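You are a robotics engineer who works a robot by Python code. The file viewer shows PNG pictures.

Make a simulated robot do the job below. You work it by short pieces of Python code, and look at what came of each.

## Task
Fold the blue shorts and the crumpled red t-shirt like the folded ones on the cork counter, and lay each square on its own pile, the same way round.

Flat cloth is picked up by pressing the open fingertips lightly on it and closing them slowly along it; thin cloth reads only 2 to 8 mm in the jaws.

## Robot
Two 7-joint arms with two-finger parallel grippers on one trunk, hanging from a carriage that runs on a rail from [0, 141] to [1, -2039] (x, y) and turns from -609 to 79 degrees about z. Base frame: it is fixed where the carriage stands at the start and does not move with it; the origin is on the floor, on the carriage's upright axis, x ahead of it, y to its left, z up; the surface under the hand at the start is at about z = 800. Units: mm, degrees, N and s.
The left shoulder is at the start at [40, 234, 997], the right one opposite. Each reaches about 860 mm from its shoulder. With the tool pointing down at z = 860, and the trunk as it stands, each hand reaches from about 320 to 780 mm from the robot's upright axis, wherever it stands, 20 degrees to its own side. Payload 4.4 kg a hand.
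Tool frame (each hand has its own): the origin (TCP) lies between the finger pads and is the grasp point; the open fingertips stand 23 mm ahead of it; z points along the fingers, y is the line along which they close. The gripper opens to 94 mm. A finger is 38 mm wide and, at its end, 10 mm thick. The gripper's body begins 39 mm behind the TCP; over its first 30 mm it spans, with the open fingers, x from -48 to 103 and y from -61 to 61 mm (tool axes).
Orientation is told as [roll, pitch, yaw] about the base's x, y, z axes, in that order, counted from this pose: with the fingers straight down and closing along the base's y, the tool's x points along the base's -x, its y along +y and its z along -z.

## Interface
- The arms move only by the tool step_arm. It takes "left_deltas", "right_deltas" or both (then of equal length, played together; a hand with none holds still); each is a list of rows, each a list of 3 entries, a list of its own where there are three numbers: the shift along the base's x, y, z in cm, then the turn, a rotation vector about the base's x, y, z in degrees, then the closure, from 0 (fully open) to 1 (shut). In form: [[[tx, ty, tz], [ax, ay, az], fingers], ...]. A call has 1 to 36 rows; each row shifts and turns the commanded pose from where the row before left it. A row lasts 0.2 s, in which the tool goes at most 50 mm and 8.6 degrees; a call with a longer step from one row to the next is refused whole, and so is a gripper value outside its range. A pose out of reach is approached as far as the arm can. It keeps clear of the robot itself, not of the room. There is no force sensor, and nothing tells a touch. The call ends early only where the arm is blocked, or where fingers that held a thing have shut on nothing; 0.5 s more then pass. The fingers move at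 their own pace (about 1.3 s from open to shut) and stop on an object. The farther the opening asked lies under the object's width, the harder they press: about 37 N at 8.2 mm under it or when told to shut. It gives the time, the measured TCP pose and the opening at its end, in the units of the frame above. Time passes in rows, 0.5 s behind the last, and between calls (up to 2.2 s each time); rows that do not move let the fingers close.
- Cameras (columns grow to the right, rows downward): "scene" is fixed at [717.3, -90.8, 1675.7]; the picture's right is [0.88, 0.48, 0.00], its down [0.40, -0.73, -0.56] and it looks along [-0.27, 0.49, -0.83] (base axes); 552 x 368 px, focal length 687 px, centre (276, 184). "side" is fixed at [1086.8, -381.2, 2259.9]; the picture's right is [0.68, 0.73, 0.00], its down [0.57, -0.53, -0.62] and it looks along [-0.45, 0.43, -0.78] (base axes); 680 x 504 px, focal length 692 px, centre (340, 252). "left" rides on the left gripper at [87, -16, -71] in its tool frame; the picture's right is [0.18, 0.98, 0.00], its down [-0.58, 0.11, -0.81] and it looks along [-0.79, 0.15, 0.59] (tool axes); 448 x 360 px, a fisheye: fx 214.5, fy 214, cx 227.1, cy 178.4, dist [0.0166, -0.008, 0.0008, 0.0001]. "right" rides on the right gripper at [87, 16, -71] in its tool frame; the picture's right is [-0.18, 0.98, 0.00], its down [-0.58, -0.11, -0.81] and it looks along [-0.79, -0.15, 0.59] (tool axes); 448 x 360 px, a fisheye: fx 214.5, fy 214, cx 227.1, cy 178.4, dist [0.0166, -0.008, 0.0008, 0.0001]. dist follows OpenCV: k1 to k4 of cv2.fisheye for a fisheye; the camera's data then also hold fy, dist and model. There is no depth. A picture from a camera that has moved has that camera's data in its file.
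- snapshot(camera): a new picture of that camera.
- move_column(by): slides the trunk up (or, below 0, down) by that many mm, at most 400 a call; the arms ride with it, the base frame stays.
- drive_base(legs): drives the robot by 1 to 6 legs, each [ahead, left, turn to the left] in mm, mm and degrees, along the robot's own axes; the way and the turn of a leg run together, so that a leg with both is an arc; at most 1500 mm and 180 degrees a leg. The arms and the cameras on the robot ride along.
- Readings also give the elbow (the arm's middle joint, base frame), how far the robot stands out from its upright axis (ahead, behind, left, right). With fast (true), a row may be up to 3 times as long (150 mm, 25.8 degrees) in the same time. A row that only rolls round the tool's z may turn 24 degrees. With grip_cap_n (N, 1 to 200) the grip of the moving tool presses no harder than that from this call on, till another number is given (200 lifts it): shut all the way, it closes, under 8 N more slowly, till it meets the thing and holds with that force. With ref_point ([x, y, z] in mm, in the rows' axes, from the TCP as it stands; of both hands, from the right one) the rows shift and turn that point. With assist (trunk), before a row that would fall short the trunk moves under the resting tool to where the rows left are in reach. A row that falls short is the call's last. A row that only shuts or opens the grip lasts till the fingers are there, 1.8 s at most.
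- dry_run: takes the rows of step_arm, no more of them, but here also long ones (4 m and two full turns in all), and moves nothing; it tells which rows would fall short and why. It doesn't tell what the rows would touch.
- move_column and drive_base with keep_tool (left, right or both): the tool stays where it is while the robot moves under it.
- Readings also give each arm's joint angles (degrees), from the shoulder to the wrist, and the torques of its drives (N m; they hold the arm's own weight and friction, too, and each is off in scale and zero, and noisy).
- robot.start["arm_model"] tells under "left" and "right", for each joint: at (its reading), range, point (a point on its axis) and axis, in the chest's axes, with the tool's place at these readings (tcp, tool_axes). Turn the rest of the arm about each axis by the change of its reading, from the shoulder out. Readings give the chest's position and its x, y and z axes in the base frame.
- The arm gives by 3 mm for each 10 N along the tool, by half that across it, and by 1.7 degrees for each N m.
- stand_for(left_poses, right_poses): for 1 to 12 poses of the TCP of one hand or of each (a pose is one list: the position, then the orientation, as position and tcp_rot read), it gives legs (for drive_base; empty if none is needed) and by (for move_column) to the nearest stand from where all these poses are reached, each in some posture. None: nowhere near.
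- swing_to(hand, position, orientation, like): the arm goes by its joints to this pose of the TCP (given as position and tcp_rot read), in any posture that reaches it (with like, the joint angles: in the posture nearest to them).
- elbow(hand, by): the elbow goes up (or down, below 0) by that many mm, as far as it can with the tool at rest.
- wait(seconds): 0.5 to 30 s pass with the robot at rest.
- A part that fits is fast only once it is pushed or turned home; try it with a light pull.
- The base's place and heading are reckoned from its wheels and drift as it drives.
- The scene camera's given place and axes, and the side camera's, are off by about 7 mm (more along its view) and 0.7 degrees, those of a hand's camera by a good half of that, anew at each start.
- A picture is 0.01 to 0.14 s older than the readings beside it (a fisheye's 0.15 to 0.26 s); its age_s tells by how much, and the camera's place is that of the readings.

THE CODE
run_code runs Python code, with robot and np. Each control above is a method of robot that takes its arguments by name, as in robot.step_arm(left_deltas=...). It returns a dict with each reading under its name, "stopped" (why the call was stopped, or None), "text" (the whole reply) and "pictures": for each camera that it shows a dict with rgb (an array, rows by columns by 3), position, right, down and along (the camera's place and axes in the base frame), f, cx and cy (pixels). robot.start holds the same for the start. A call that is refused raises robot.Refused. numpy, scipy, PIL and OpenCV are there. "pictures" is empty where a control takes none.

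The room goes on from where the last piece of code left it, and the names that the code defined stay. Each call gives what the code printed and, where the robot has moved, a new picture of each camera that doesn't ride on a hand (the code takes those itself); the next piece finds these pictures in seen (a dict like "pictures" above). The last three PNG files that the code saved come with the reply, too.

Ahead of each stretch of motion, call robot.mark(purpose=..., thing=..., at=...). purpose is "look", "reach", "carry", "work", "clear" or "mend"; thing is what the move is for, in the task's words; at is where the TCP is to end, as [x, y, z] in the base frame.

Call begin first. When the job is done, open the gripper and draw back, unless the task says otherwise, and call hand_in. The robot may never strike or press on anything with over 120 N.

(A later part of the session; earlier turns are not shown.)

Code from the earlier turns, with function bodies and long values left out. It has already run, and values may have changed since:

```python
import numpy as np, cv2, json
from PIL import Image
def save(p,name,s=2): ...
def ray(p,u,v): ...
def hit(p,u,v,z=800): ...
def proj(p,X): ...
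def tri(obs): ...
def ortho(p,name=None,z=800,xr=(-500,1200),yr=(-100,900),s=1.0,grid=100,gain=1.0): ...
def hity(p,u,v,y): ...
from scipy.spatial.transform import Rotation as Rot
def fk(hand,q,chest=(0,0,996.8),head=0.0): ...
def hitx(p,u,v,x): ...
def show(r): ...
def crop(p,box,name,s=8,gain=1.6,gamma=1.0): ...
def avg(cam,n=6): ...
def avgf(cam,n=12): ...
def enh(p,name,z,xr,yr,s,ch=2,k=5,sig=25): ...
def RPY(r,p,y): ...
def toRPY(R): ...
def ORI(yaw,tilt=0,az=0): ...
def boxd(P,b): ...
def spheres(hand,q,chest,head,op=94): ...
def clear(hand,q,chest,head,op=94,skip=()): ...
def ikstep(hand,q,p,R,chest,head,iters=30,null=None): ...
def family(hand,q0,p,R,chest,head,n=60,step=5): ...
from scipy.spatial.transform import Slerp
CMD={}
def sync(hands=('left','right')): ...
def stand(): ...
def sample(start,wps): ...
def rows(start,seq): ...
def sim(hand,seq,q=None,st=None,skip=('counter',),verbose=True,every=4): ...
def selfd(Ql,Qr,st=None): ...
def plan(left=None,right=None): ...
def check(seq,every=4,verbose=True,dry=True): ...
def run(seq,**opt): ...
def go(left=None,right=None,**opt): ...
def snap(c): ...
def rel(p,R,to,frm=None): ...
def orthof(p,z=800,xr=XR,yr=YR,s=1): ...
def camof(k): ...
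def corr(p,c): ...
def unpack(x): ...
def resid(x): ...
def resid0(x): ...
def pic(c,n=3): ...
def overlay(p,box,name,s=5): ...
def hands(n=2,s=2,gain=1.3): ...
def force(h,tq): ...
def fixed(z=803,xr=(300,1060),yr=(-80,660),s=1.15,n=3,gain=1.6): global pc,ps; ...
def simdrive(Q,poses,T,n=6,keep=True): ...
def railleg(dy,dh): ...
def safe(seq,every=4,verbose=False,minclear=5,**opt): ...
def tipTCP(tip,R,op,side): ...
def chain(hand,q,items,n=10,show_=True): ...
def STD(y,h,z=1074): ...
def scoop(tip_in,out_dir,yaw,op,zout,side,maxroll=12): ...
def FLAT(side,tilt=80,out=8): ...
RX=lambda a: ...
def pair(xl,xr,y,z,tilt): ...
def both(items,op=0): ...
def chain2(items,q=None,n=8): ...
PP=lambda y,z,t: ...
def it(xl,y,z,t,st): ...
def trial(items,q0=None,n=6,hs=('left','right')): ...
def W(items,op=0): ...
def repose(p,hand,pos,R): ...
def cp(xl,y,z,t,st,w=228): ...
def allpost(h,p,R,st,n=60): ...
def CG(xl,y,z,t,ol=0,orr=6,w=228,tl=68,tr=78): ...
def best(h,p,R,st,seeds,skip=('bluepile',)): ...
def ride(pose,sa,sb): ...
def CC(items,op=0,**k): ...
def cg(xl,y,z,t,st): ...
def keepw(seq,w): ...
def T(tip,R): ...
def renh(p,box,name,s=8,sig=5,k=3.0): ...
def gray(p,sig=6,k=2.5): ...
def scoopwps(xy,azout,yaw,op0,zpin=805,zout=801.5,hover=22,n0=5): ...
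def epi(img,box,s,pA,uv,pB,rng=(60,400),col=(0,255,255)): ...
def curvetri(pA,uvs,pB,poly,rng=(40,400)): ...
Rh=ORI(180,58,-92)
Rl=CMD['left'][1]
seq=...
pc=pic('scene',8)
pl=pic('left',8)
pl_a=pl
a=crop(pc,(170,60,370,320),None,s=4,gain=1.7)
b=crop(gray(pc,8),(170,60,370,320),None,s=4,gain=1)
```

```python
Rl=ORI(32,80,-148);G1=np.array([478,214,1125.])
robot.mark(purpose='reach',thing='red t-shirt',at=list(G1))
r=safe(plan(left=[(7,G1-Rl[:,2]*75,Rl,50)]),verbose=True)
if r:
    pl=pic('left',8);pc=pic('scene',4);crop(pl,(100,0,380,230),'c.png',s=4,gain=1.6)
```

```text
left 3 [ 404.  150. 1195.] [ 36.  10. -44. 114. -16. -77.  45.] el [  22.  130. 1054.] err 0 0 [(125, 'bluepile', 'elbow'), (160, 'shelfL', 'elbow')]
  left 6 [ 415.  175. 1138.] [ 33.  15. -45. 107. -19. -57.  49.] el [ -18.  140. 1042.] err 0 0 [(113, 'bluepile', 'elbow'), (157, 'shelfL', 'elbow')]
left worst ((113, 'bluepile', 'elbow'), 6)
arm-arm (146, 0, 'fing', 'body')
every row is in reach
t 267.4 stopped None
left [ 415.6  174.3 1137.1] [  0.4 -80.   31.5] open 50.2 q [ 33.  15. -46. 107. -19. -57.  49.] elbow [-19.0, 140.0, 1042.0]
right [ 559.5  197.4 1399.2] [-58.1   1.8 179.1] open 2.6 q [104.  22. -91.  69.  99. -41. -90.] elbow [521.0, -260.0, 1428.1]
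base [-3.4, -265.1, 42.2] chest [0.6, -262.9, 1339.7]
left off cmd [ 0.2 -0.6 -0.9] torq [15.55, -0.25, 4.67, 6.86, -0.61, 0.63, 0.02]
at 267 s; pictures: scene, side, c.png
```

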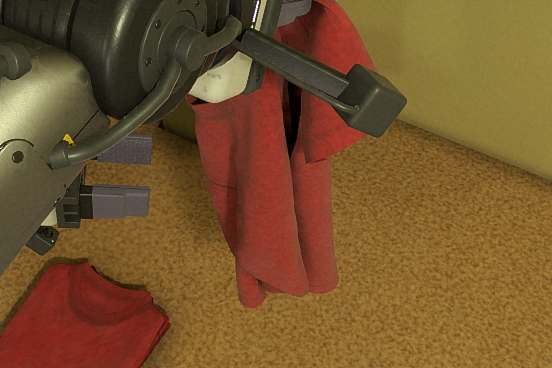

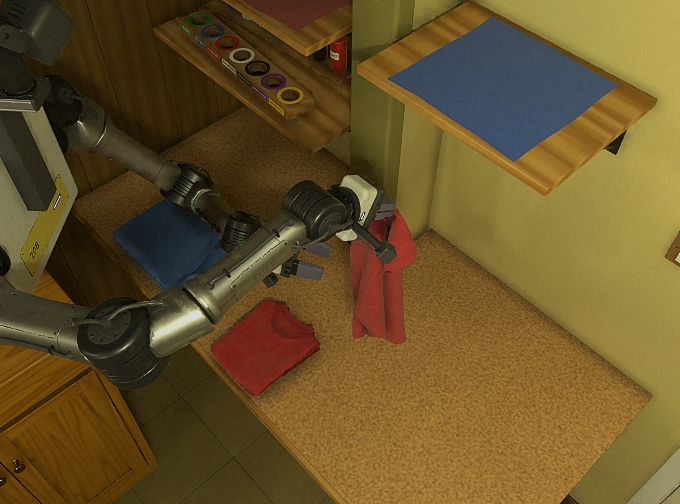

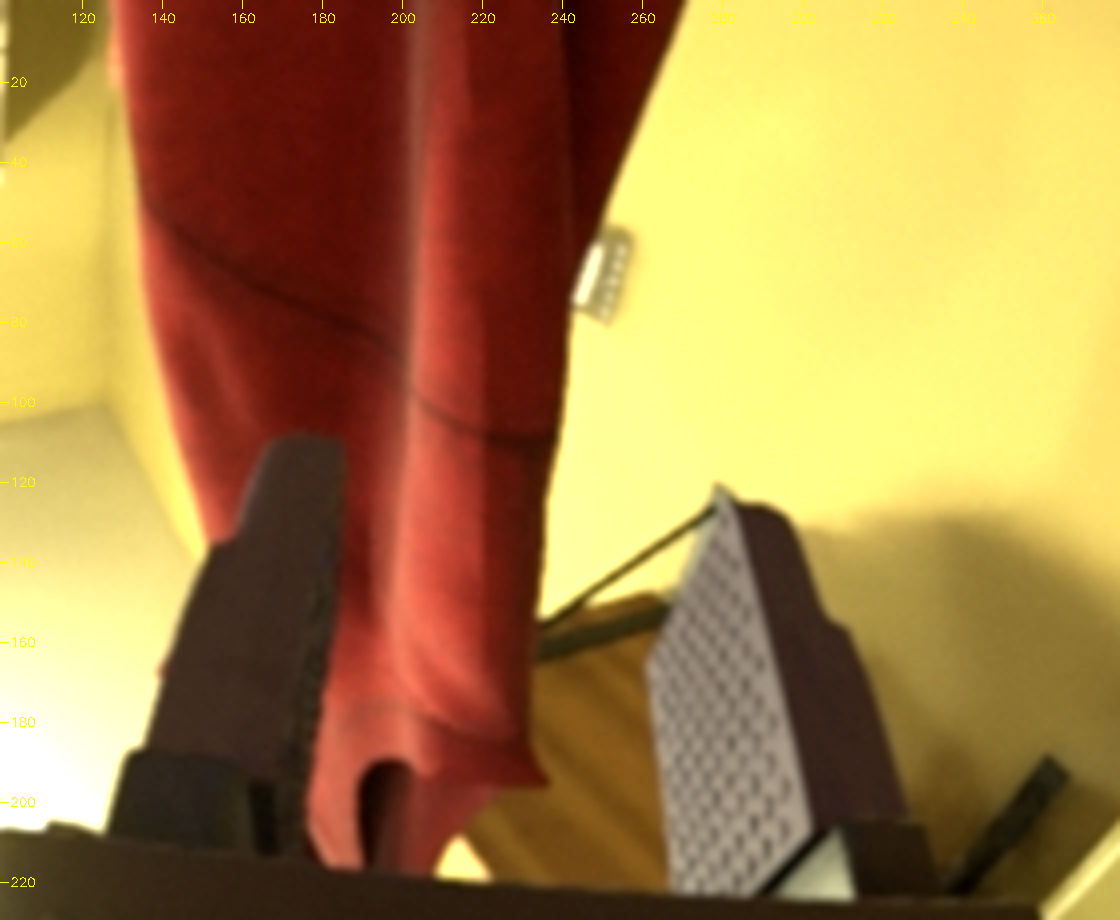

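```python
pc=pic('scene',8);crop(pc,(180,140,280,240),'c2.png',s=7,gain=1.7)
print('B',tri([(pl_a,258.5,68.5),(pl,236.5,195)]),tri([(pc,185.5,97),(pl,236.5,195)]))
print(tri([(pc,205,178),(pl,237.5,108.5)]))
curvetri(pl,[(237.5,108.5),(228,109),(220,108),(210,103),(203,97)],pc,[(205,178),(213,183),(222,186.5),(230,187.5),(237,190.5)],(80,300));
curvetri(pl,[(233,150),(236,125),(241,90),(243,60),(241,25)],pc,[(196,135),(201,160),(205,178),(213,205),(225,238),(235,258)],(80,300));
```

```text
B (array([ 460.2,  234.9, 1231.6]), [0.6, 0.6]) (array([ 455.2,  227.1, 1219. ]), [3.1, 3.1])
(array([ 474.9,  214.8, 1130. ]), [7.0, 7.0])
(237.5, 108.5) [ 469.8  217.8 1133.8] 14.4
(228, 109) [ 475.5  213.3 1136.6] 9.9
(220, 108) [ 480.3  209.1 1137.6] 5.1
(210, 103) [ 489.3  205.  1136.9] 0.1
(203, 97) [ 501.5  205.1 1136.7] 0.1
(233, 150) [ 467.8  221.9 1173.9] 0.2
(236, 125) [ 470.2  220.7 1149.5] 0.3
(241, 90) [ 473.2  220.  1119.6] 0.2
(243, 60) [ 477.   218.6 1096.8] 0.1
(241, 25) [ 483.6  215.3 1071.6] 0.0
at 267 s; pictures: c2.png
```

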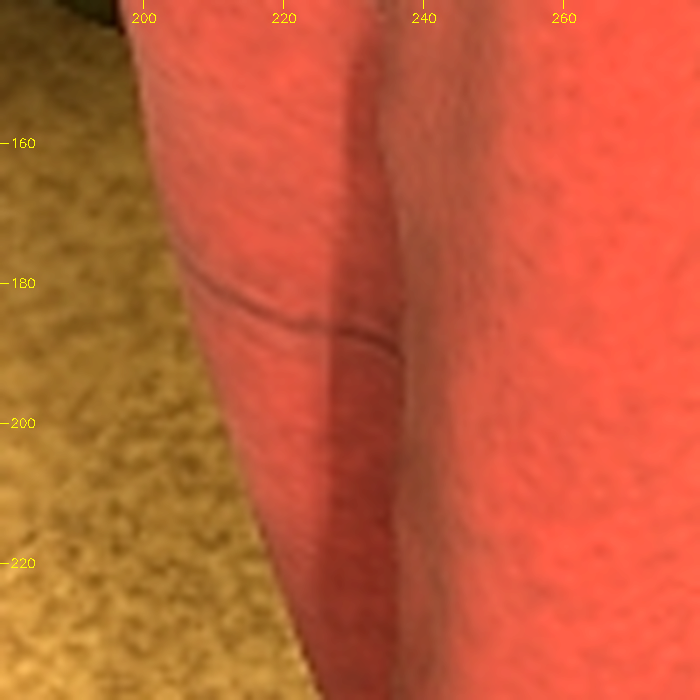

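```python
pl_b=pl
Rl=ORI(-8,84,172);G1=np.array([473,219,1128.])
r=safe(plan(left=[(7,G1-Rl[:,2]*52,Rl,50)]))
if r:
    pl=pic('left',6);crop(pl,(100,0,380,230),'c.png',s=4,gain=1.6)
```

```text
left worst ((-4, 'shelfL', 'elbow'), 6)
arm-arm (203, 6, 'sh', 'sh')
every row is in reach
NOT RUN
at 267 s; pictures: scene, side
```

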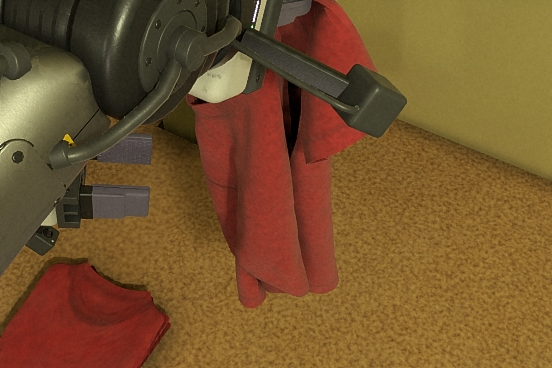

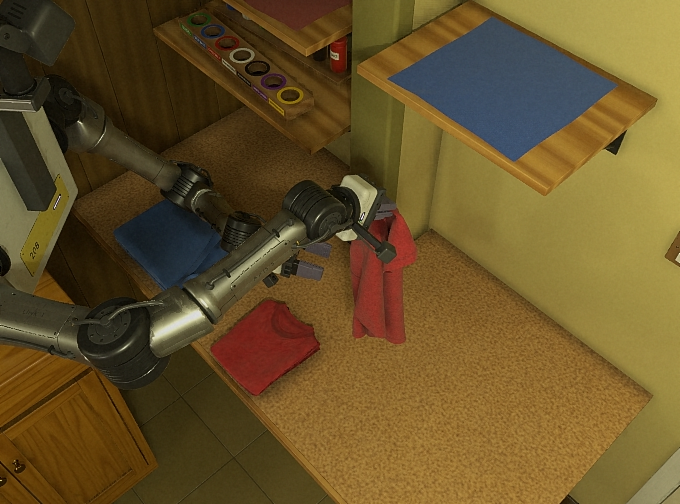

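```python
Rl=ORI(12,84,192);G1=np.array([473,219,1128.])
r=safe(plan(left=[(5,G1-Rl[:,2]*48,Rl,58)]),minclear=25,verbose=True)
if r:
    pl=pic('left',6);crop(pl,(100,0,380,230),'c.png',s=4,gain=1.6)
```

```text
left 3 [ 425.  205. 1134.] [ 38.  25. -49. 102.  -3. -35.  46.] el [ -46.  192. 1076.] err 0 0 [(95, 'shelfL', 'elbow'), (143, 'bluepile', 'elbow')]
  left 4 [ 426.  209. 1133.] [ 40.  27. -50. 100.   1. -30.  45.] el [ -51.  205. 1087.] err 0 0 [(79, 'shelfL', 'elbow'), (153, 'bluepile', 'elbow')]
left worst ((79, 'shelfL', 'elbow'), 4)
arm-arm (203, 4, 'sh', 'sh')
every row is in reach
t 268.9 stopped None
left [ 426.1  209.4 1132.3] [  0.3 -84.   11.5] open 56.8 q [ 40.  27. -50. 100.   1. -30.  45.] elbow [-51.0, 205.0, 1087.0]
right [ 559.6  197.1 1399. ] [-58.1   1.8 179.1] open 2.6 q [104.  22. -91.  69.  99. -41. -90.] elbow [521.0, -260.0, 1427.0]
base [-3.4, -265.1, 42.2] chest [0.6, -263.1, 1339.7]
left off cmd [-0.2  0.3 -0.7] torq [17.35, 1.87, 6.47, 6.02, -0.37, 0.82, 0.05]
at 269 s; pictures: scene, side, c.png
```

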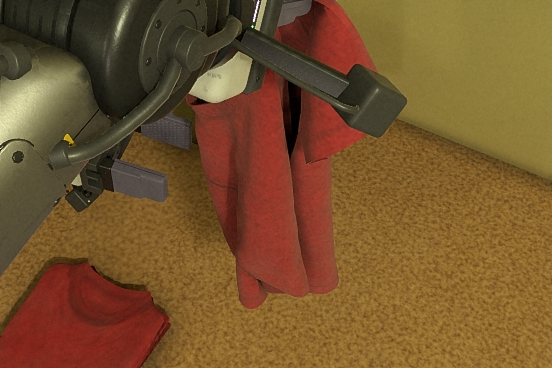

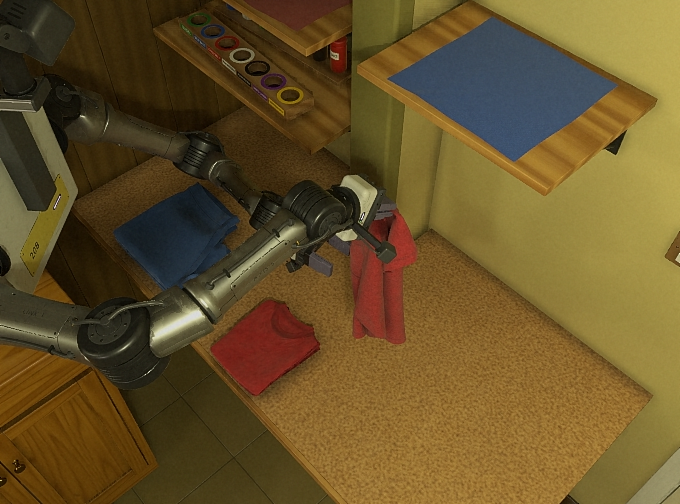

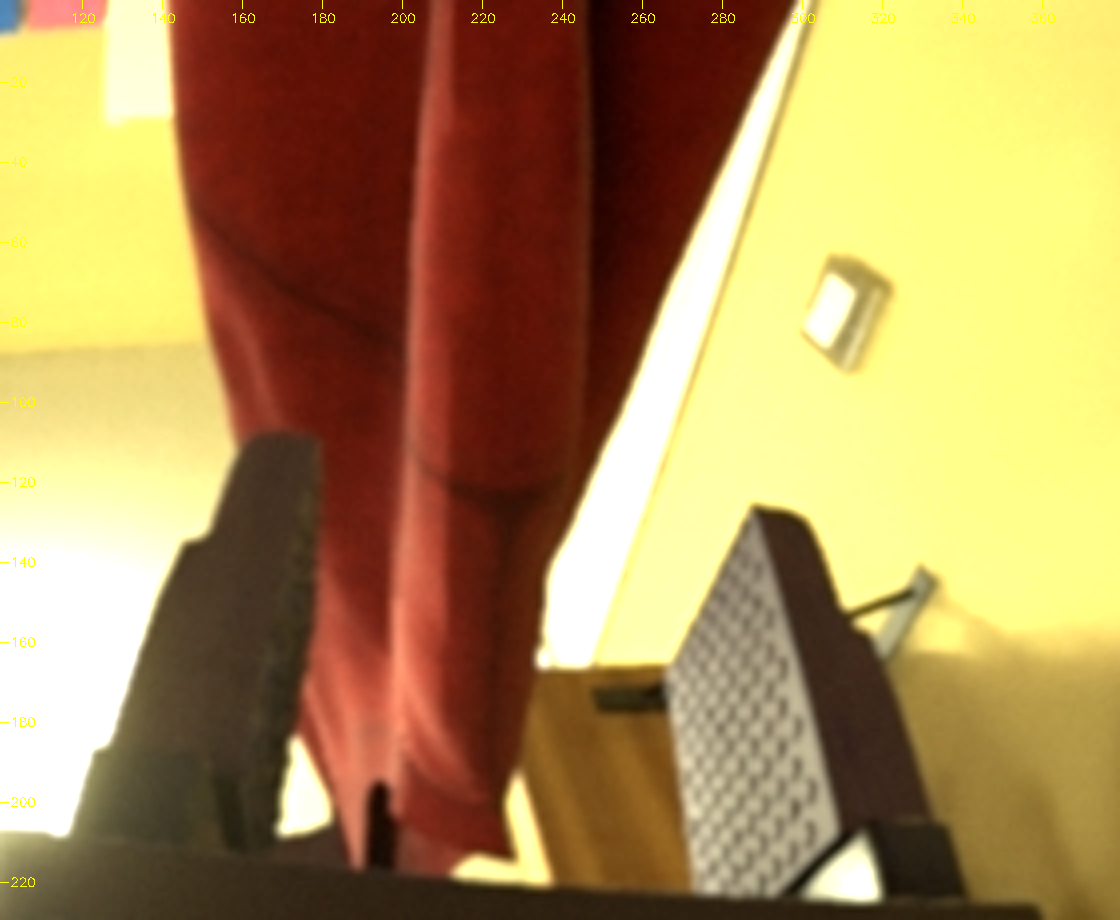

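```python
X=curvetri(pl,[(226,124),(212,121),(238,120)],pl_b,[(203,97),(210,103),(220,108),(228,109.3),(237.5,108.5)],(60,250))
print(tri([(pl,226,124),(pl_b,233,109)]),tri([(pl,228,215),(pl_b,236.5,195),(pl_a,258.5,68.5)]))
R=CMD['left'][1]
for d in(125,135,145,155):
    v=ray(pl,226,124);v/=np.linalg.norm(v);P_=np.array(pl['position'])+v*d;print(d,P_.round(1),(R.T@(P_-CMD['left'][0])).round(1),proj(pl_b,P_).round(1),proj(pc,P_).round(1))
```

```text
(226, 124) [ 470.2  217.9 1134. ] 0.0
(212, 121) [ 477.7  210.  1136.8] 0.1
(238, 120) [ 518.7  245.9 1161.6] 0.0
(array([ 477.9,  220.5, 1138.9]), [0.3, 0.3]) (array([ 459.7,  235.2, 1231.9]), [1.2, 0.1, 1.3])
125 [ 453.6  212.1 1122.8] [ 7.3 -2.7 28.3] [247.9 105.6] [182.8 169.1]
135 [ 461.6  214.9 1128.2] [ 1.1 -1.7 36. ] [242.5 107.1] [190.6 167.1]
145 [ 469.5  217.7 1133.5] [-5.1 -0.6 43.8] [237.6 108.4] [198.6 165. ]
155 [ 477.5  220.5 1138.9] [-11.3   0.5  51.5] [233.3 109.6] [206.7 162.9]
at 269 s; pictures: none, as the robot has not moved
```

```python
R=CMD['left'][1];P1=CMD['left'][0]+R@np.array([0,-1,51.])
r=safe(plan(left=[(4,P1,R,52),(2,P1,R,20),(1,P1,R,0),(2,None,None,0)]),minclear=25)
if r:
    pl=pic('left',3);crop(pl,(100,0,380,230),'c.png',s=3,gain=1.6)
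```

```text
left worst ((81, 'shelfL', 'elbow'), 0)
arm-arm (203, 8, 'sh', 'sh')
every row is in reach
t 277.0 stopped None
left [ 475.8  218.5 1127.2] [  0.8 -83.9  11. ] open 2.7 q [ 44.  21. -52.  89.   2. -26.  43.] elbow [-5.0, 196.0, 1095.0]
right [ 559.5  197.4 1399.2] [-58.1   1.8 179.1] open 2.6 q [104.  22. -91.  69.  99. -41. -90.] elbow [521.0, -260.0, 1427.0]
base [-3.4, -265.1, 42.2] chest [0.6, -262.8, 1339.7]
left off cmd [-0.3 -0.1 -0.5] torq [18.66, 0.4, 6.63, 6.22, -0.38, 0.77, 0.03]
at 277 s; pictures: scene, side, c.png
```

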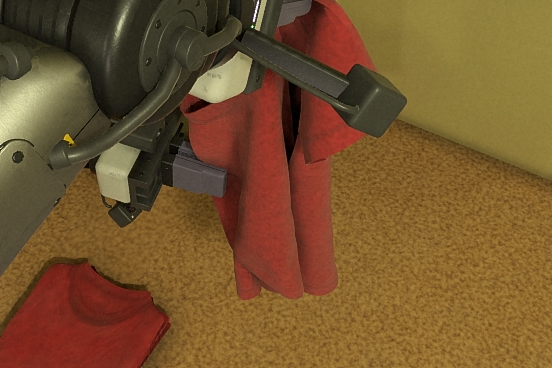

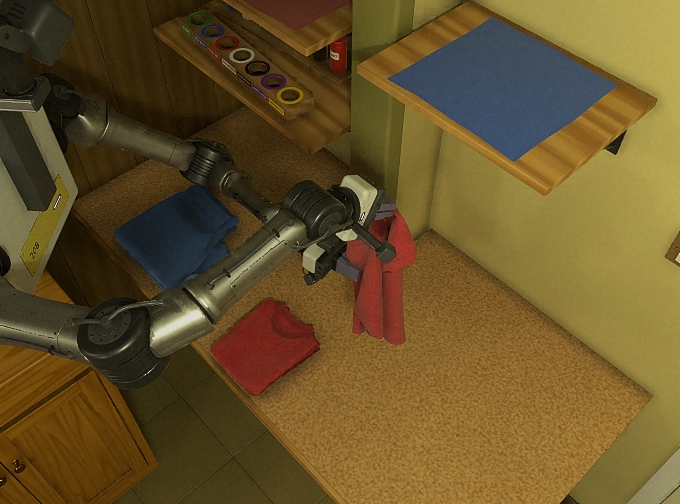

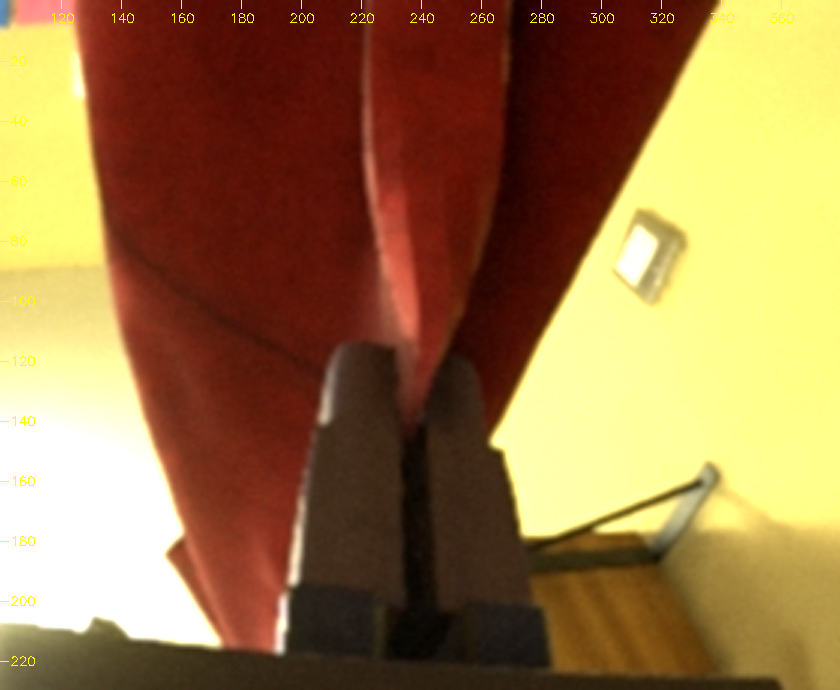

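```python
SW=262
def SG(xl,y,z,t,w=None,ol=14,orr=4):
    Rl=RX(t-80)@FLAT('left',80,ol);Rr=RX(t-80)@FLAT('right',80,orr)
    return (np.array([xl,y,z])-Rl[:,2]*23,Rl),(np.array([xl+(w or SW),y,z])-Rr[:,2]*23,Rr)
def sg(xl,y,z,t,st): return (*SG(xl,y,z,t),st)
s1=stand();cur=((CMD['left'][0],CMD['left'][1]),(CMD['right'][0],CMD['right'][1]))
a=sg(430,130,1300,60,s1)
for yb,hd,cz in((-130,50,1340),(-140,52,1260)):
    S1=STD(yb,hd,cz);S2=STD(-280,35,1100);print('=====',yb,hd,cz)
    chain2([(*cur,s1),a,(*a[:2],S1),sg(450,345,1260,70,S1),sg(450,345,1190,70,S1),sg(450,150,1010,55,S1),sg(450,150,1010,55,STD(yb,hd,1100)),sg(450,150,1010,55,S2),sg(450,-55,815,50,S2)]);
```

```text
===== -130 50 1340
left
  start [ 44.  20. -51.  89.   1. -26.  43.] 0 0
   [ 425.  111. 1311.] [ 111.    4. -106.   96.   57. -105.   33.] el [ 137.  173. 1466.] err 0 (38, 'shelfL', 'elbow')
   [ 425.  111. 1311.] [ 111.  -18.  -99.   88.   62. -112.   38.] el [ 166.  207. 1460.] err 0 (30, 'shelfU', 'elbow')
   [ 445.  324. 1268.] [ 107.   -5. -116.   81.   46.  -93.   28.] el [ 121.  289. 1436.] err 0 (-35, 'shelfU', 'elbow')
   [ 445.  324. 1198.] [ 101.   -6. -120.   79.   42.  -92.   33.] el [ 133.  288. 1393.] err 0 (-30, 'shelfU', 'elbow')
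   [ 445.  132. 1023.] [  76.  -21. -115.   71.   36.  -99.   43.] el [ 178.  199. 1242.] err 0 (-5, 'shelfU', 'elbow')
   [ 445.  132. 1023.] [  98.  -16.  -95.   84.   49. -113.   32.] el [ 173.  231. 1143.] err 0 (50, 'shelfL', 'elbow')
   [ 445.  132. 1023.] [  98.   17.  -98.   97.   47. -108.   29.] el [ 153.  207. 1149.] err 0 (55, 'shelfL', 'elbow')
   [445. -72. 829.] [  78.   -8. -105.   88.   42. -113.   51.] el [ 236.   75. 1014.] err 0 (51, 'redpile', 'cam')
right
  start [104.  22. -91.  68.  99. -41. -90.] 0 0
   [ 694.  110. 1311.] [  89.   32.  -78.   58.  116.  -47. -126.] el [ 551. -314. 1342.] err 0 (139, 'shelfR', 'fing')
   [ 694.  110. 1311.] [  87.   66.  -78.   88.  117.  -45. -121.] el [ 574. -324. 1338.] err 0 (189, 'scenecam', 'wrist')
   [ 714.  323. 1268.] [  81.   31.  -70.   46.  123.  -40. -143.] el [ 549. -103. 1299.] err 0 (120, 'shelfR', 'body')
   [ 714.  323. 1198.] [  75.   29.  -67.   43.  126.  -39. -151.] el [ 540.  -98. 1261.] err 0 (128, 'shelfR', 'body')
   [ 714.  131. 1023.] [  57.   53.  -72.   67.  125.  -34. -151.] el [ 558. -266. 1211.] err 0 (211, 'shelfR', 'body')
   [ 714.  131. 1023.] [  83.   61.  -76.   80.  114.  -48. -124.] el [ 578. -291. 1080.] err 0 (200, 'cab', 'sh')
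   [ 714.  131. 1023.] [  89.    4.  -76.   17.  121.  -57. -147.] el [ 472. -230. 1103.] err 11 (163, 'pot', 'sh')
   [714. -73. 830.] [  69.   38.  -79.   61.  118.  -45. -145.] el [ 528. -450.  995.] err 0 (163, 'pot', 'sh')
arm-arm (203, 0, 'sh', 'sh')
arm-arm (182, 0, 'bodyb', 'bodyb')
arm-arm (161, 0, 'wrist', 'sh')
arm-arm (182, 0, 'bodyb', 'bodyb')
arm-arm (182, 0, 'bodyb', 'bodyb')
arm-arm (182, 0, 'bodyb', 'bodyb')
arm-arm (176, 0, 'wrist', 'upper')
arm-arm (129, 0, 'wrist', 'elbow')
arm-arm (174, 0, 'wrist', 'fore')
===== -140 52 1260
left
  start [ 44.  20. -51.  89.   1. -26.  43.] 0 0
   [ 425.  111. 1311.] [ 111.    4. -106.   96.   57. -105.   33.] el [ 137.  173. 1466.] err 0 (38, 'shelfL', 'elbow')
   [ 425.  111. 1311.] [ 119.  -18.  -94.   84.   65. -111.   29.] el [ 141.  189. 1424.] err 0 (52, 'shelfU', 'elbow')
   [ 445.  324. 1268.] [ 112.   -5. -110.   77.   48.  -92.   19.] el [ 101.  272. 1391.] err 0 (-5, 'shelfU', 'elbow')
   [ 445.  324. 1198.] [ 107.   -6. -114.   78.   45.  -92.   25.] el [ 112.  277. 1354.] err 0 (-3, 'shelfU', 'elbow')
   [ 445.  132. 1023.] [  88.  -22. -114.   78.   47.  -99.   43.] el [ 177.  201. 1238.] err 0 (5, 'shelfL', 'elbow')
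   [ 445.  132. 1023.] [ 103.  -18. -100.   83.   56. -106.   35.] el [ 163.  213. 1174.] err 0 (59, 'shelfL', 'elbow')
   [ 445.  132. 1023.] [ 104.   15. -106.   97.   53. -103.   34.] el [ 153.  198. 1183.] err 0 (62, 'shelfL', 'elbow')
   [445. -72. 829.] [  83.   -9. -111.   88.   49. -108.   56.] el [ 245.   68. 1046.] err 0 (51, 'redpile', 'cam')
right
  start [104.  22. -91.  68.  99. -41. -90.] 0 0
   [ 694.  110. 1311.] [  89.   32.  -78.   58.  116.  -47. -126.] el [ 551. -314. 1342.] err 0 (139, 'shelfR', 'fing')
   [ 694.  110. 1311.] [  96.   66.  -77.   85.  116.  -53. -115.] el [ 579. -313. 1287.] err 0 (189, 'scenecam', 'wrist')
   [ 714.  323. 1268.] [  89.   33.  -72.   45.  121.  -44. -136.] el [ 553. -100. 1264.] err 0 (120, 'shelfR', 'body')
   [ 714.  323. 1198.] [  82.   33.  -70.   47.  122.  -40. -141.] el [ 553. -105. 1224.] err 0 (128, 'shelfR', 'body')
   [ 714.  131. 1023.] [  66.   60.  -76.   76.  121.  -35. -139.] el [ 575. -285. 1178.] err 0 (211, 'shelfR', 'body')
   [ 714.  131. 1023.] [  83.   63.  -77.   81.  114.  -48. -123.] el [ 583. -294. 1083.] err 0 (201, 'cab', 'sh')
   [ 714.  131. 1023.] [  89.    3.  -72.   15.  117.  -59. -148.] el [ 469. -224. 1103.] err 11 (163, 'pot', 'sh')
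   [714. -73. 830.] [  67.   38.  -75.   61.  115.  -47. -144.] el [ 526. -450.  987.] err 0 (163, 'pot', 'sh')
arm-arm (203, 0, 'sh', 'sh')
arm-arm (182, 0, 'bodyb', 'bodyb')
arm-arm (178, 0, 'wrist', 'upper')
arm-arm (182, 0, 'bodyb', 'bodyb')
arm-arm (182, 0, 'bodyb', 'bodyb')
arm-arm (182, 0, 'bodyb', 'bodyb')
arm-arm (178, 0, 'wrist', 'upper')
arm-arm (122, 0, 'wrist', 'elbow')
arm-arm (171, 0, 'wrist', 'fore')
at 277 s; pictures: none, as the robot has not moved
```

```python
out=[]
for hd in (54,58,62):
  for yb in (-160,-190,-220):
    for cz in (1200,1270,1340):
      for ol,orr in((14,4),(5,-6)):
        S1=STD(yb,hd,cz);g=lambda *k:(*SG(*k[:4],None,ol,orr),k[4])
        a=g(425,170,1290,62,s1)
        r=trial([(*cur,s1),a,(*a[:2],S1),g(445,340,1250,72,S1),g(445,340,1190,72,S1),g(445,215,1075,60,S1)],n=4)
        out.append((min(r['left'][1][0],r['right'][1][0])-3*max(r['left'][0],r['right'][0]),hd,yb,cz,ol,r['left'],r['right']))
for o in sorted(out,key=lambda o:-o[0])[:8]: print(o)
```

```text
(39, 54, -160, 1200, 5, (0, (39, 'shelfL', 'elbow'), array([ 108.,  -21., -117.,   74.,   66.,  -96.,   36.])), (0, (134, 'shelfR', 'body'), array([  88.,   57.,  -92.,   81.,  100.,  -27., -105.])))
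(39, 54, -190, 1200, 5, (0, (39, 'shelfL', 'elbow'), array([ 108.,  -18., -118.,   73.,   64.,  -94.,   34.])), (0, (134, 'shelfR', 'body'), array([  87.,   52.,  -91.,   76.,  100.,  -27., -105.])))
(39, 54, -190, 1270, 5, (0, (39, 'shelfL', 'elbow'), array([ 100.,  -20., -122.,   70.,   60.,  -92.,   38.])), (0, (134, 'shelfR', 'body'), array([  80.,   51.,  -90.,   73.,  102.,  -21., -111.])))
(39, 54, -190, 1340, 5, (0, (39, 'shelfL', 'elbow'), array([  90.,  -21., -123.,   65.,   52.,  -92.,   38.])), (0, (134, 'shelfR', 'body'), array([  71.,   48.,  -86.,   68.,  107.,  -18., -121.])))
(39, 54, -220, 1200, 5, (0, (39, 'shelfL', 'elbow'), array([ 107.,  -16., -119.,   71.,   63.,  -92.,   32.])), (0, (134, 'shelfR', 'body'), array([  87.,   48.,  -90.,   70.,  101.,  -28., -107.])))
(39, 54, -220, 1270, 5, (0, (39, 'shelfL', 'elbow'), array([ 100.,  -18., -123.,   69.,   59.,  -90.,   36.])), (0, (134, 'shelfR', 'body'), array([  79.,   46.,  -89.,   67.,  104.,  -22., -113.])))
(39, 54, -220, 1340, 5, (0, (39, 'shelfL', 'elbow'), array([  92.,  -20., -128.,   63.,   56.,  -87.,   38.])), (0, (134, 'shelfR', 'body'), array([  70.,   43.,  -84.,   62.,  108.,  -19., -124.])))
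(39, 58, -160, 1200, 5, (0, (39, 'shelfL', 'elbow'), array([  93.,  -21.,  -99.,   70.,   41., -108.,   23.])), (0, (134, 'shelfR', 'body'), array([  89.,   64.,  -94.,   85.,   98.,  -25., -102.])))
at 277 s; pictures: none, as the robot has not moved
```

```python
def SS(items,op=0,w=None):
    L=[];R_=[]
    for i in items:
        a,b=SG(*i[1:5],w,*i[5:7]);o=i[7] if len(i)>7 else op;L.append((i[0],a[0],a[1],o));R_.append((i[0],b[0],b[1],o))
    return plan(left=L,right=R_)
robot.mark(purpose='work',thing='red t-shirt',at=[566,100,1290])
a,b=SG(435,115,1280,62,260,10,2)
Rm=Slerp([0,1],Rot.from_matrix([CMD['left'][1],a[1]]))(0.4).as_matrix()
seq=plan(left=[(6,[455,130,1175],Rm,0),(9,a[0],a[1],0)],right=[(6,[625,130,1345],CMD['right'][1],0),(9,b[0],b[1],0)])
print([round(np.linalg.norm(x[0]+x[1][:,2]*23-y[0]-y[1][:,2]*23)) for x,y in zip(seq['left'],seq['right'])])
r=safe(seq,verbose=True,minclear=45)
```

```text
[263, 254, 245, 237, 231, 227, 225, 223, 223, 226, 232, 239, 247, 255, 260]
  left 3 [ 462.  155. 1156.] [ 51.  18. -60. 101.   2. -62.  35.] el [  29.  201. 1122.] err 0 0 [(68, 'shelfL', 'elbow'), (187, 'bluepile', 'elbow')]
  left 7 [ 449.  118. 1200.] [ 61.  11. -65. 104.   6. -94.  25.] el [  88.  194. 1169.] err 0 0 [(72, 'shelfL', 'elbow'), (210, 'shelfU', 'elbow')]
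  left 11 [ 436.  101. 1263.] [  99.    7.  -98.   99.   43. -104.   42.] el [ 138.  199. 1391.] err 0 0 [(55, 'shelfU', 'elbow'), (96, 'shelfL', 'elbow')]
  left 14 [ 431.   95. 1291.] [ 107.    0. -105.   92.   55. -111.   35.] el [ 159.  158. 1441.] err 0 0 [(81, 'shelfU', 'elbow'), (155, 'shelfL', 'elbow')]
left worst ((55, 'shelfU', 'elbow'), 11)
  right 3 [ 602.  150. 1364.] [101.  30. -90.  73. 100. -40. -95.] el [ 543. -306. 1402.] err 0 0 [(160, 'scenecam', 'wrist'), (194, 'shelfR', 'body')]
  right 7 [ 644.  119. 1330.] [  95.   35.  -87.   72.  105.  -39. -106.] el [ 554. -332. 1372.] err 0 0 [(181, 'scenecam', 'wrist'), (233, 'shelfR', 'body')]
  right 11 [ 681.  101. 1302.] [  90.   36.  -82.   67.  112.  -40. -119.] el [ 557. -339. 1343.] err 0 0 [(201, 'scenecam', 'wrist'), (261, 'shelfR', 'body')]
  right 14 [ 696.   95. 1291.] [  87.   36.  -79.   64.  115.  -42. -125.] el [ 557. -339. 1329.] err 0 0 [(213, 'scenecam', 'wrist'), (272, 'shelfR', 'body')]
right worst ((146, 'shelfR', 'fing'), 0)
arm-arm (163, 9, 'bodyb', 'bodyb')
every row is in reach
t 280.7 stopped None
left [ 431.3   94.7 1290.1] [62.1 -3.2 -9.5] open 2.7 q [ 102.    1. -100.   92.   50. -115.   31.] elbow [161.0, 168.0, 1415.0]
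right [ 695.8   94.2 1290.2] [ -62.1   -0.6 -178.1] open 2.6 q [  88.   36.  -80.   64.  116.  -41. -126.] elbow [557.0, -340.0, 1331.0]
base [-3.4, -265.1, 42.2] chest [0.6, -262.8, 1340.0]
left off cmd [ 0.2 -0.3 -0.6] torq [19.9, 1.83, 8.01, -1.6, -0.9, -0.55, -0.02]
right off cmd [ 0.  -0.5 -0.6] torq [23.35, -0.04, 7.66, 0.14, 0.29, 0.88, -0.02]
at 281 s; pictures: scene, side
```

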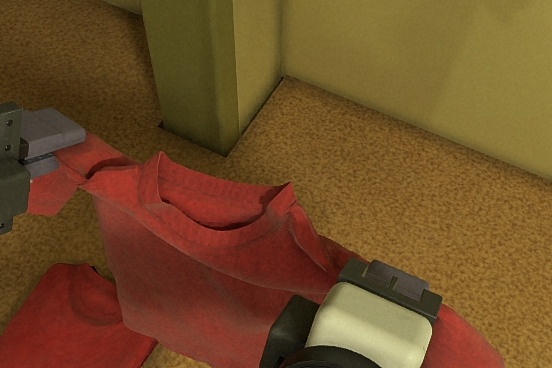

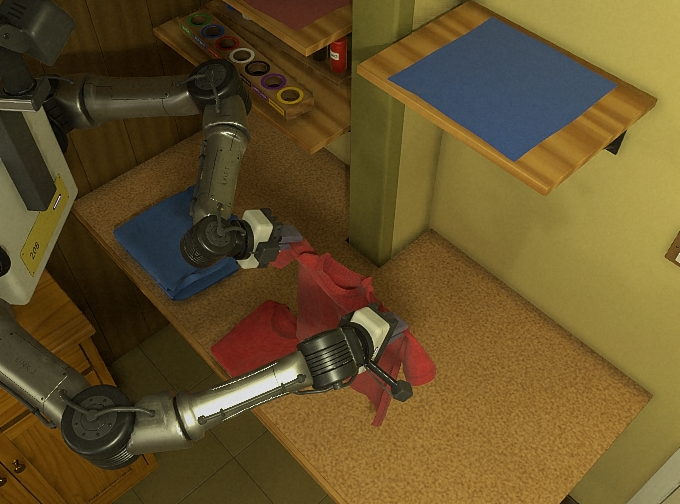

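```python
pl,pr=pic('left',4),pic('right',4);ps=pic('side',5);pc=pic('scene',4)
Image.fromarray(np.hstack([crop(p,(0,0,448,260),None,s=2,gain=1.3,gamma=.8) for p in(pl,pr)])).save('hands.png')
crop(ps,(250,210,460,440),'c2.png',s=5,gain=1.7);crop(pc,(0,100,552,368),'c.png',s=3,gain=1.7);
```

```text
at 282 s; pictures: hands.png, c2.png, c.png
```

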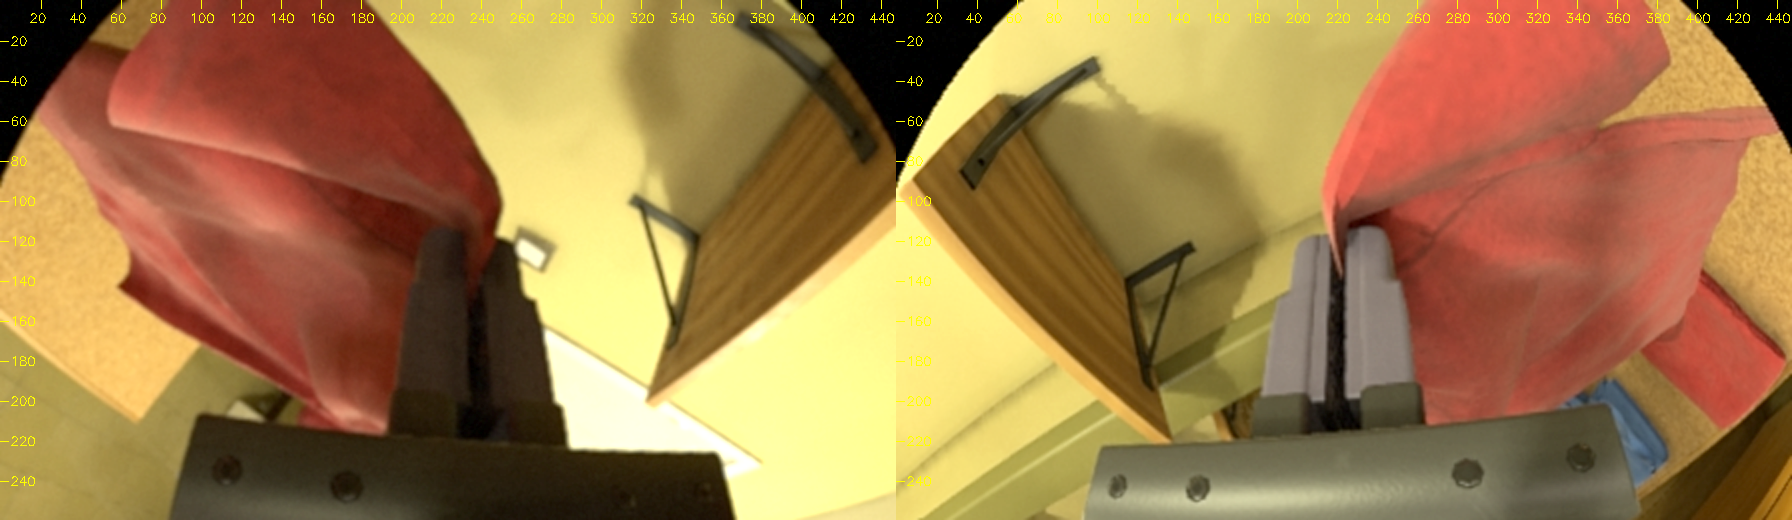

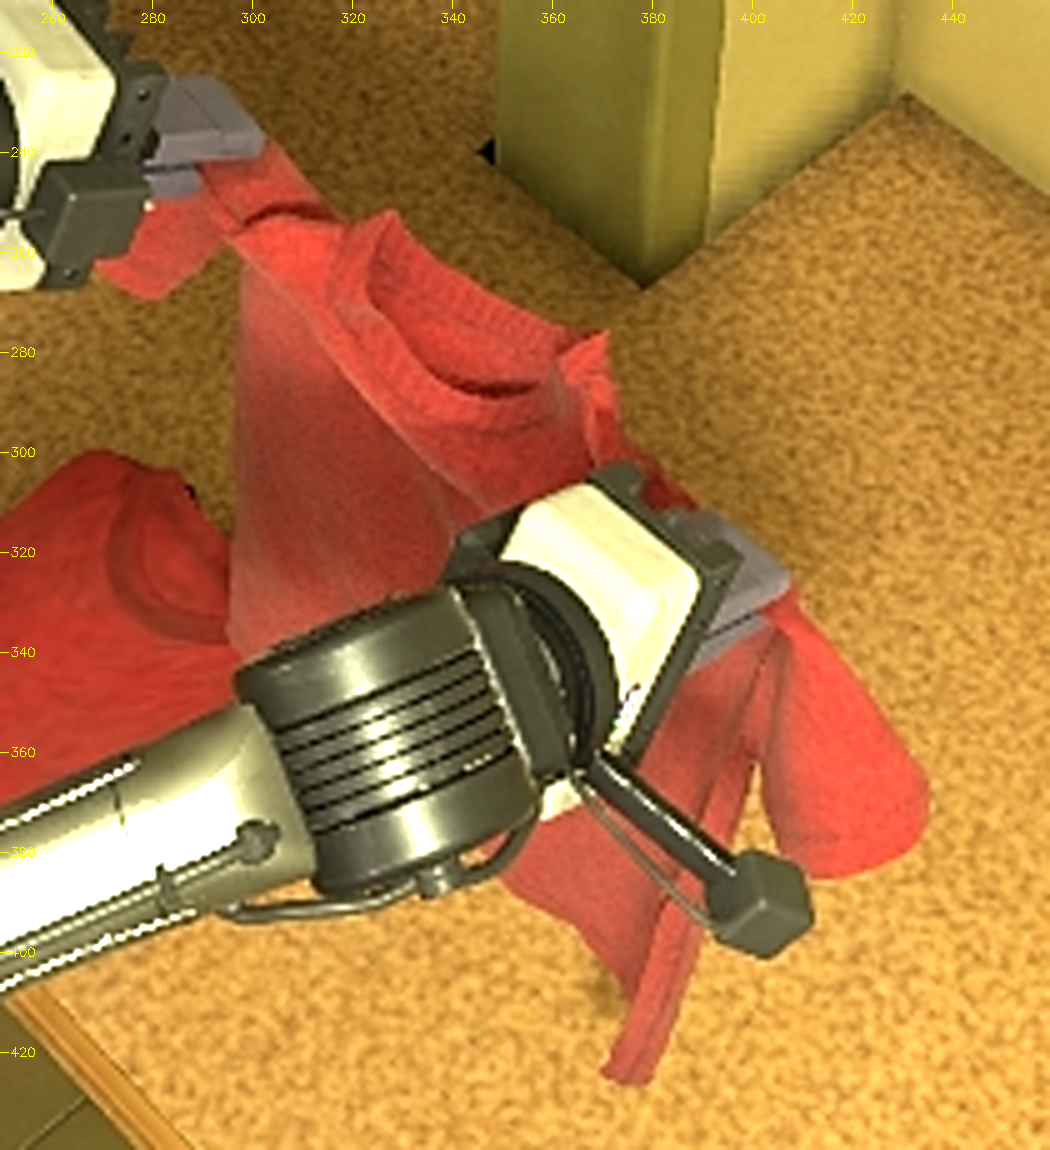

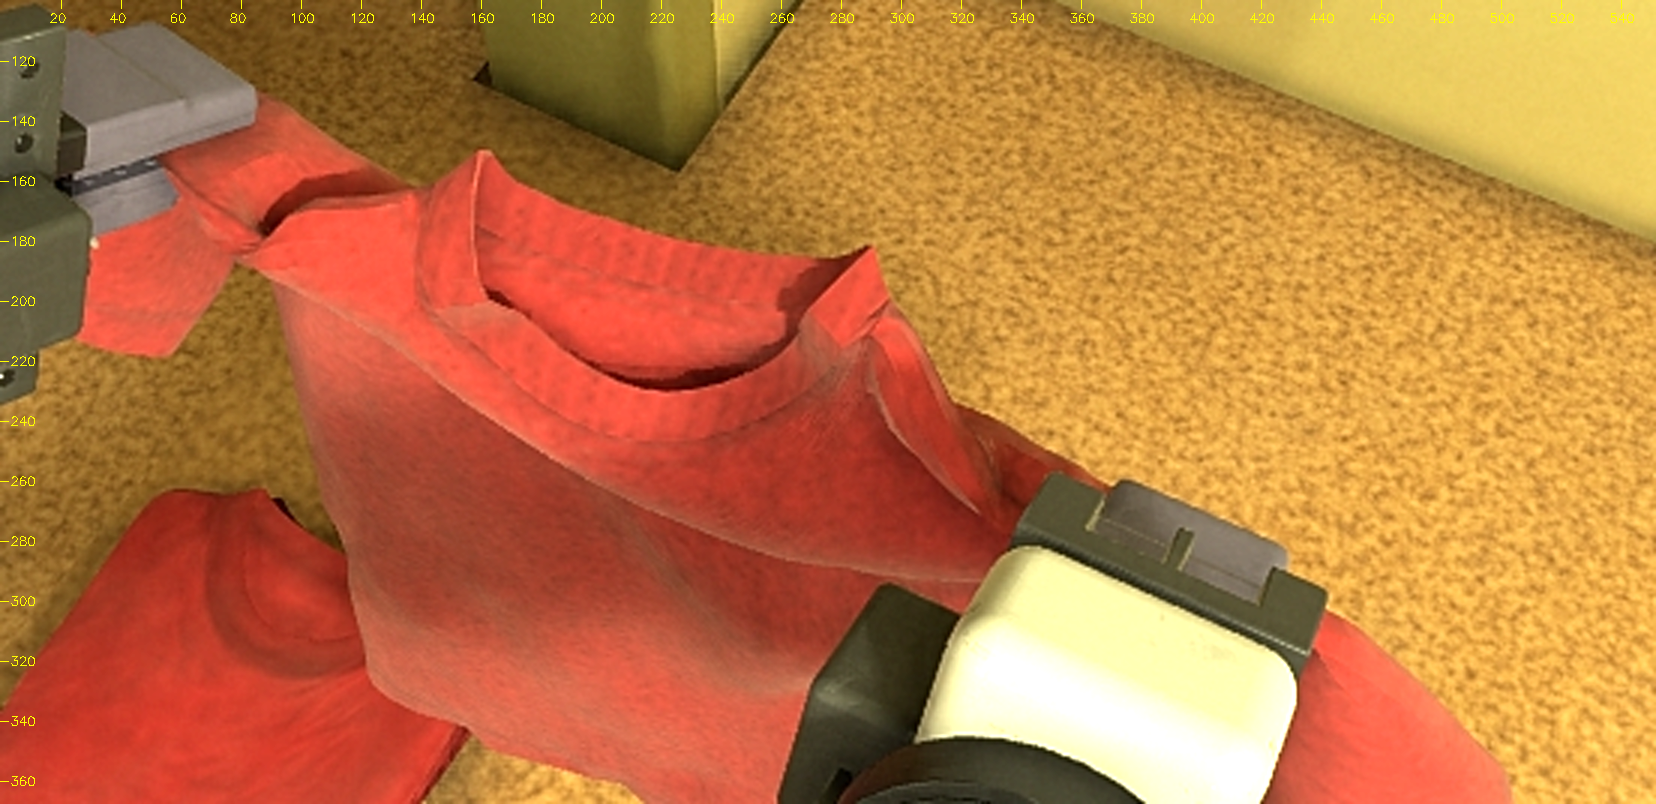

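```python
def hity(p,u,v,y):
    d=ray(p,u,v);o=np.array(p['position']);return o+d*(y-o[1])/d[1]
for n,uv in dict(hemL=(124,328),hemM=(205,360)).items(): print(n,hity(pc,*uv,125).round(),hity(pc,*uv,145).round())
print('hemL',tri([(pc,122,326),(pr,395,160)]),'hemR',tri([(ps,375,426),(pl,60,142)]),tri([(ps,375,426),(pr,440,60)]))
print('sleeveR',tri([(ps,408,384),(pr,386,32)]),'sleeveL',tri([(pc,27,214),(pl,54,62)]))
print('neck',tri([(pc,161,150),(ps,328,252)]),tri([(pc,290,182),(ps,371,276)]))
```

```text
hemL [383. 125. 822.] [353. 145. 744.]
hemM [512. 125. 873.] [494. 145. 800.]
hemL (array([405.7, 103.2, 884.5]), [6.5, 6.5]) hemR (array([691.4,  87.2, 905.6]), [0.2, 0.2]) (array([664.4, 113.9, 826.6]), [3.8, 3.8])
sleeveR (array([ 720.3,  137.5, 1065.3]), [0.7, 0.7]) sleeveL (array([ 392.4,   76.7, 1182.7]), [0.3, 0.3])
neck (array([ 516.7,  118.8, 1301.7]), [0.5, 0.5]) (array([ 606. ,  138.2, 1301.3]), [0.5, 0.5])
at 282 s; pictures: none, as the robot has not moved
```

```python
SW=268
robot.mark(purpose='work',thing='red t-shirt',at=[580,-58,830])
g=lambda *k:(*SG(*k[:4],None,*k[5:7]),k[4])
cur=((CMD['left'][0],CMD['left'][1]),(CMD['right'][0],CMD['right'][1]));s1=stand()
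S1=STD(-205,54,1340);S1b=STD(-205,54,1240)
for Sx in(S1,S1b):
  chain2([(*cur,s1),g(435,180,1270,66,s1,6,-4),g(435,180,1270,66,Sx,6,-4),g(448,350,1232,72,Sx,5,-6),g(448,290,1160,66,Sx,5,-6),g(448,200,1065,58,Sx,6,-4)]);
```

```text
left
  start [ 103.    1. -101.   92.   51. -114.   32.] 0 0
   [ 433.  159. 1279.] [ 103.    4. -106.   88.   47. -111.   29.] el [ 147.  183. 1416.] err 0 (65, 'shelfU', 'elbow')
   [ 433.  159. 1279.] [ 102.  -15. -103.   78.   47. -110.   26.] el [ 139.  173. 1409.] err 0 (66, 'shelfU', 'elbow')
   [ 446.  328. 1239.] [  97.   -9. -113.   61.   38.  -91.   19.] el [ 118.  208. 1374.] err 0 (55, 'shelfU', 'elbow')
   [ 446.  269. 1169.] [  92.  -12. -112.   64.   39.  -94.   25.] el [ 131.  196. 1338.] err 0 (59, 'shelfU', 'elbow')
   [ 446.  181. 1077.] [  82.  -17. -113.   64.   39.  -96.   32.] el [ 148.  163. 1281.] err 0 (81, 'shelfL', 'elbow')
right
  start [  88.   36.  -80.   64.  116.  -41. -126.] 0 0
   [ 701.  159. 1279.] [  87.   26.  -81.   53.  113.  -33. -125.] el [ 539. -278. 1324.] err 0 (216, 'scenecam', 'wrist')
   [ 701.  159. 1279.] [  89.   57.  -87.   80.  106.  -27. -110.] el [ 589. -299. 1336.] err 0 (224, 'shelfR', 'body')
   [ 714.  328. 1239.] [  80.   24.  -71.   34.  119.  -28. -140.] el [ 521. -101. 1291.] err 0 (147, 'shelfR', 'body')
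   [ 714.  269. 1169.] [  76.   36.  -79.   52.  114.  -23. -129.] el [ 554. -170. 1268.] err 0 (157, 'shelfR', 'body')
   [ 714.  181. 1077.] [  69.   46.  -82.   63.  113.  -23. -131.] el [ 570. -244. 1242.] err 0 (241, 'shelfR', 'body')
arm-arm (171, 0, 'bodyb', 'bodyb')
arm-arm (156, 0, 'wrist', 'wrist')
arm-arm (155, 0, 'wrist', 'wrist')
arm-arm (146, 0, 'wrist', 'fore')
arm-arm (149, 0, 'wrist', 'wrist')
arm-arm (156, 0, 'wrist', 'wrist')
left
  start [ 103.    1. -101.   92.   51. -114.   32.] 0 0
   [ 433.  159. 1279.] [ 103.    4. -106.   88.   47. -111.   29.] el [ 147.  183. 1416.] err 0 (65, 'shelfU', 'elbow')
   [ 433.  159. 1279.] [ 111.  -14.  -97.   75.   52. -111.   19.] el [ 127.  164. 1366.] err 0 (69, 'shelfU', 'elbow')
   [ 446.  328. 1239.] [ 105.   -8. -107.   61.   41.  -92.   11.] el [ 109.  206. 1327.] err 0 (65, 'shelfL', 'elbow')
   [ 446.  269. 1169.] [ 100.  -10. -106.   67.   43.  -98.   19.] el [ 121.  201. 1296.] err 0 (65, 'shelfL', 'elbow')
   [ 446.  181. 1077.] [  92.  -15. -106.   71.   45. -101.   28.] el [ 143.  179. 1243.] err 0 (72, 'shelfL', 'elbow')
right
  start [  88.   36.  -80.   64.  116.  -41. -126.] 0 0
   [ 701.  159. 1279.] [  87.   26.  -81.   53.  113.  -33. -125.] el [ 539. -278. 1324.] err 0 (216, 'scenecam', 'wrist')
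   [ 701.  159. 1279.] [  99.   55.  -86.   78.  106.  -37. -106.] el [ 587. -291. 1278.] err 0 (224, 'shelfR', 'body')
   [ 714.  328. 1239.] [  90.   25.  -76.   35.  116.  -33. -130.] el [ 524. -100. 1249.] err 0 (147, 'shelfR', 'body')
   [ 714.  269. 1169.] [  87.   38.  -84.   56.  110.  -28. -118.] el [ 564. -177. 1227.] err 0 (157, 'shelfR', 'body')
   [ 714.  181. 1077.] [  81.   50.  -88.   70.  108.  -28. -117.] el [ 583. -258. 1201.] err 0 (241, 'shelfR', 'body')
arm-arm (171, 0, 'bodyb', 'bodyb')
arm-arm (156, 0, 'wrist', 'wrist')
arm-arm (157, 0, 'wrist', 'wrist')
arm-arm (150, 0, 'wrist', 'fore')
arm-arm (149, 0, 'wrist', 'wrist')
arm-arm (155, 0, 'wrist', 'wrist')
at 282 s; pictures: none, as the robot has not moved
```

```python
S1=STD(-215,53,1340);S2=STD(-255,37,1110)
chain2([(*cur,s1),g(435,180,1270,66,s1,6,-4),g(435,180,1270,66,S1,6,-4),g(448,350,1232,72,S1,5,-8),g(448,290,1160,66,S1,5,-8),g(448,145,1010,56,S1,10,-10),g(448,145,1010,56,STD(-215,53,1110),10,-10),g(448,145,1010,56,S2,10,-10),g(448,40,895,50,S2,12,0),g(448,-40,818,48,S2,12,8)]);
```

```text
left
  start [ 103.    1. -101.   92.   51. -114.   32.] 0 0
   [ 433.  159. 1279.] [ 103.    4. -106.   88.   47. -111.   29.] el [ 147.  183. 1416.] err 0 (65, 'shelfU', 'elbow')
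   [ 433.  159. 1279.] [ 102.  -13. -103.   79.   47. -110.   26.] el [ 138.  172. 1410.] err 0 (66, 'shelfU', 'elbow')
   [ 446.  328. 1239.] [  97.   -7. -113.   61.   37.  -90.   19.] el [ 118.  205. 1374.] err 0 (58, 'shelfU', 'elbow')
   [ 446.  269. 1169.] [  92.  -10. -112.   64.   39.  -94.   25.] el [ 130.  193. 1338.] err 0 (62, 'shelfU', 'elbow')
   [ 444.  126. 1023.] [  77.  -19. -115.   65.   36.  -94.   37.] el [ 154.  136. 1247.] err 0 (85, 'shelfL', 'elbow')
   [ 444.  126. 1023.] [  98.  -14.  -98.   79.   49. -107.   27.] el [ 144.  170. 1155.] err 0 (108, 'shelfL', 'elbow')
   [ 444.  126. 1023.] [  98.    9. -100.   93.   50. -112.   33.] el [ 170.  203. 1159.] err 0 (79, 'shelfL', 'elbow')
   [443.  23. 910.] [  87.   -1. -102.   92.   47. -112.   46.] el [ 211.  151. 1081.] err 0 (56, 'redpile', 'body')
   [443. -57. 833.] [  78.  -11. -106.   84.   45. -111.   52.] el [ 233.   87. 1025.] err 0 (46, 'redpile', 'body')
right
  start [  88.   36.  -80.   64.  116.  -41. -126.] 0 0
   [ 701.  159. 1279.] [  87.   26.  -81.   53.  113.  -33. -125.] el [ 539. -278. 1324.] err 0 (216, 'scenecam', 'wrist')
   [ 701.  159. 1279.] [  89.   54.  -87.   78.  107.  -27. -111.] el [ 586. -298. 1335.] err 0 (224, 'shelfR', 'body')
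   [ 713.  328. 1239.] [  81.   19.  -70.   28.  118.  -28. -142.] el [ 504.  -92. 1295.] err 0 (147, 'shelfR', 'body')
   [ 713.  269. 1169.] [  77.   32.  -80.   49.  112.  -22. -127.] el [ 546. -168. 1270.] err 0 (156, 'shelfR', 'body')
   [ 712.  126. 1023.] [  69.   49.  -94.   69.  102.  -11. -115.] el [ 572. -284. 1243.] err 0 (250, 'shelfR', 'body')
   [ 712.  126. 1023.] [  97.   57. -100.   82.   94.  -30.  -95.] el [ 586. -317. 1131.] err 0 (210, 'cab', 'sh')
   [ 712.  126. 1023.] [  91.   22.  -91.   52.  108.  -35. -115.] el [ 527. -293. 1113.] err 0 (194, 'pot', 'sh')
   [716.  22. 910.] [  80.   35.  -86.   61.  115.  -41. -133.] el [ 542. -376. 1053.] err 0 (194, 'pot', 'sh')
   [719. -57. 833.] [  70.   41.  -81.   59.  123.  -50. -150.] el [ 536. -420. 1011.] err 0 (194, 'pot', 'sh')
arm-arm (171, 0, 'bodyb', 'bodyb')
arm-arm (156, 0, 'wrist', 'wrist')
arm-arm (155, 0, 'wrist', 'wrist')
arm-arm (135, 0, 'wrist', 'fore')
arm-arm (142, 0, 'wrist', 'wrist')
arm-arm (146, 0, 'wrist', 'wrist')
arm-arm (147, 0, 'wrist', 'wrist')
arm-arm (147, 0, 'wrist', 'wrist')
arm-arm (178, 0, 'wrist', 'fore')
arm-arm (171, 0, 'wrist', 'elbow')
at 282 s; pictures: none, as the robot has not moved
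```

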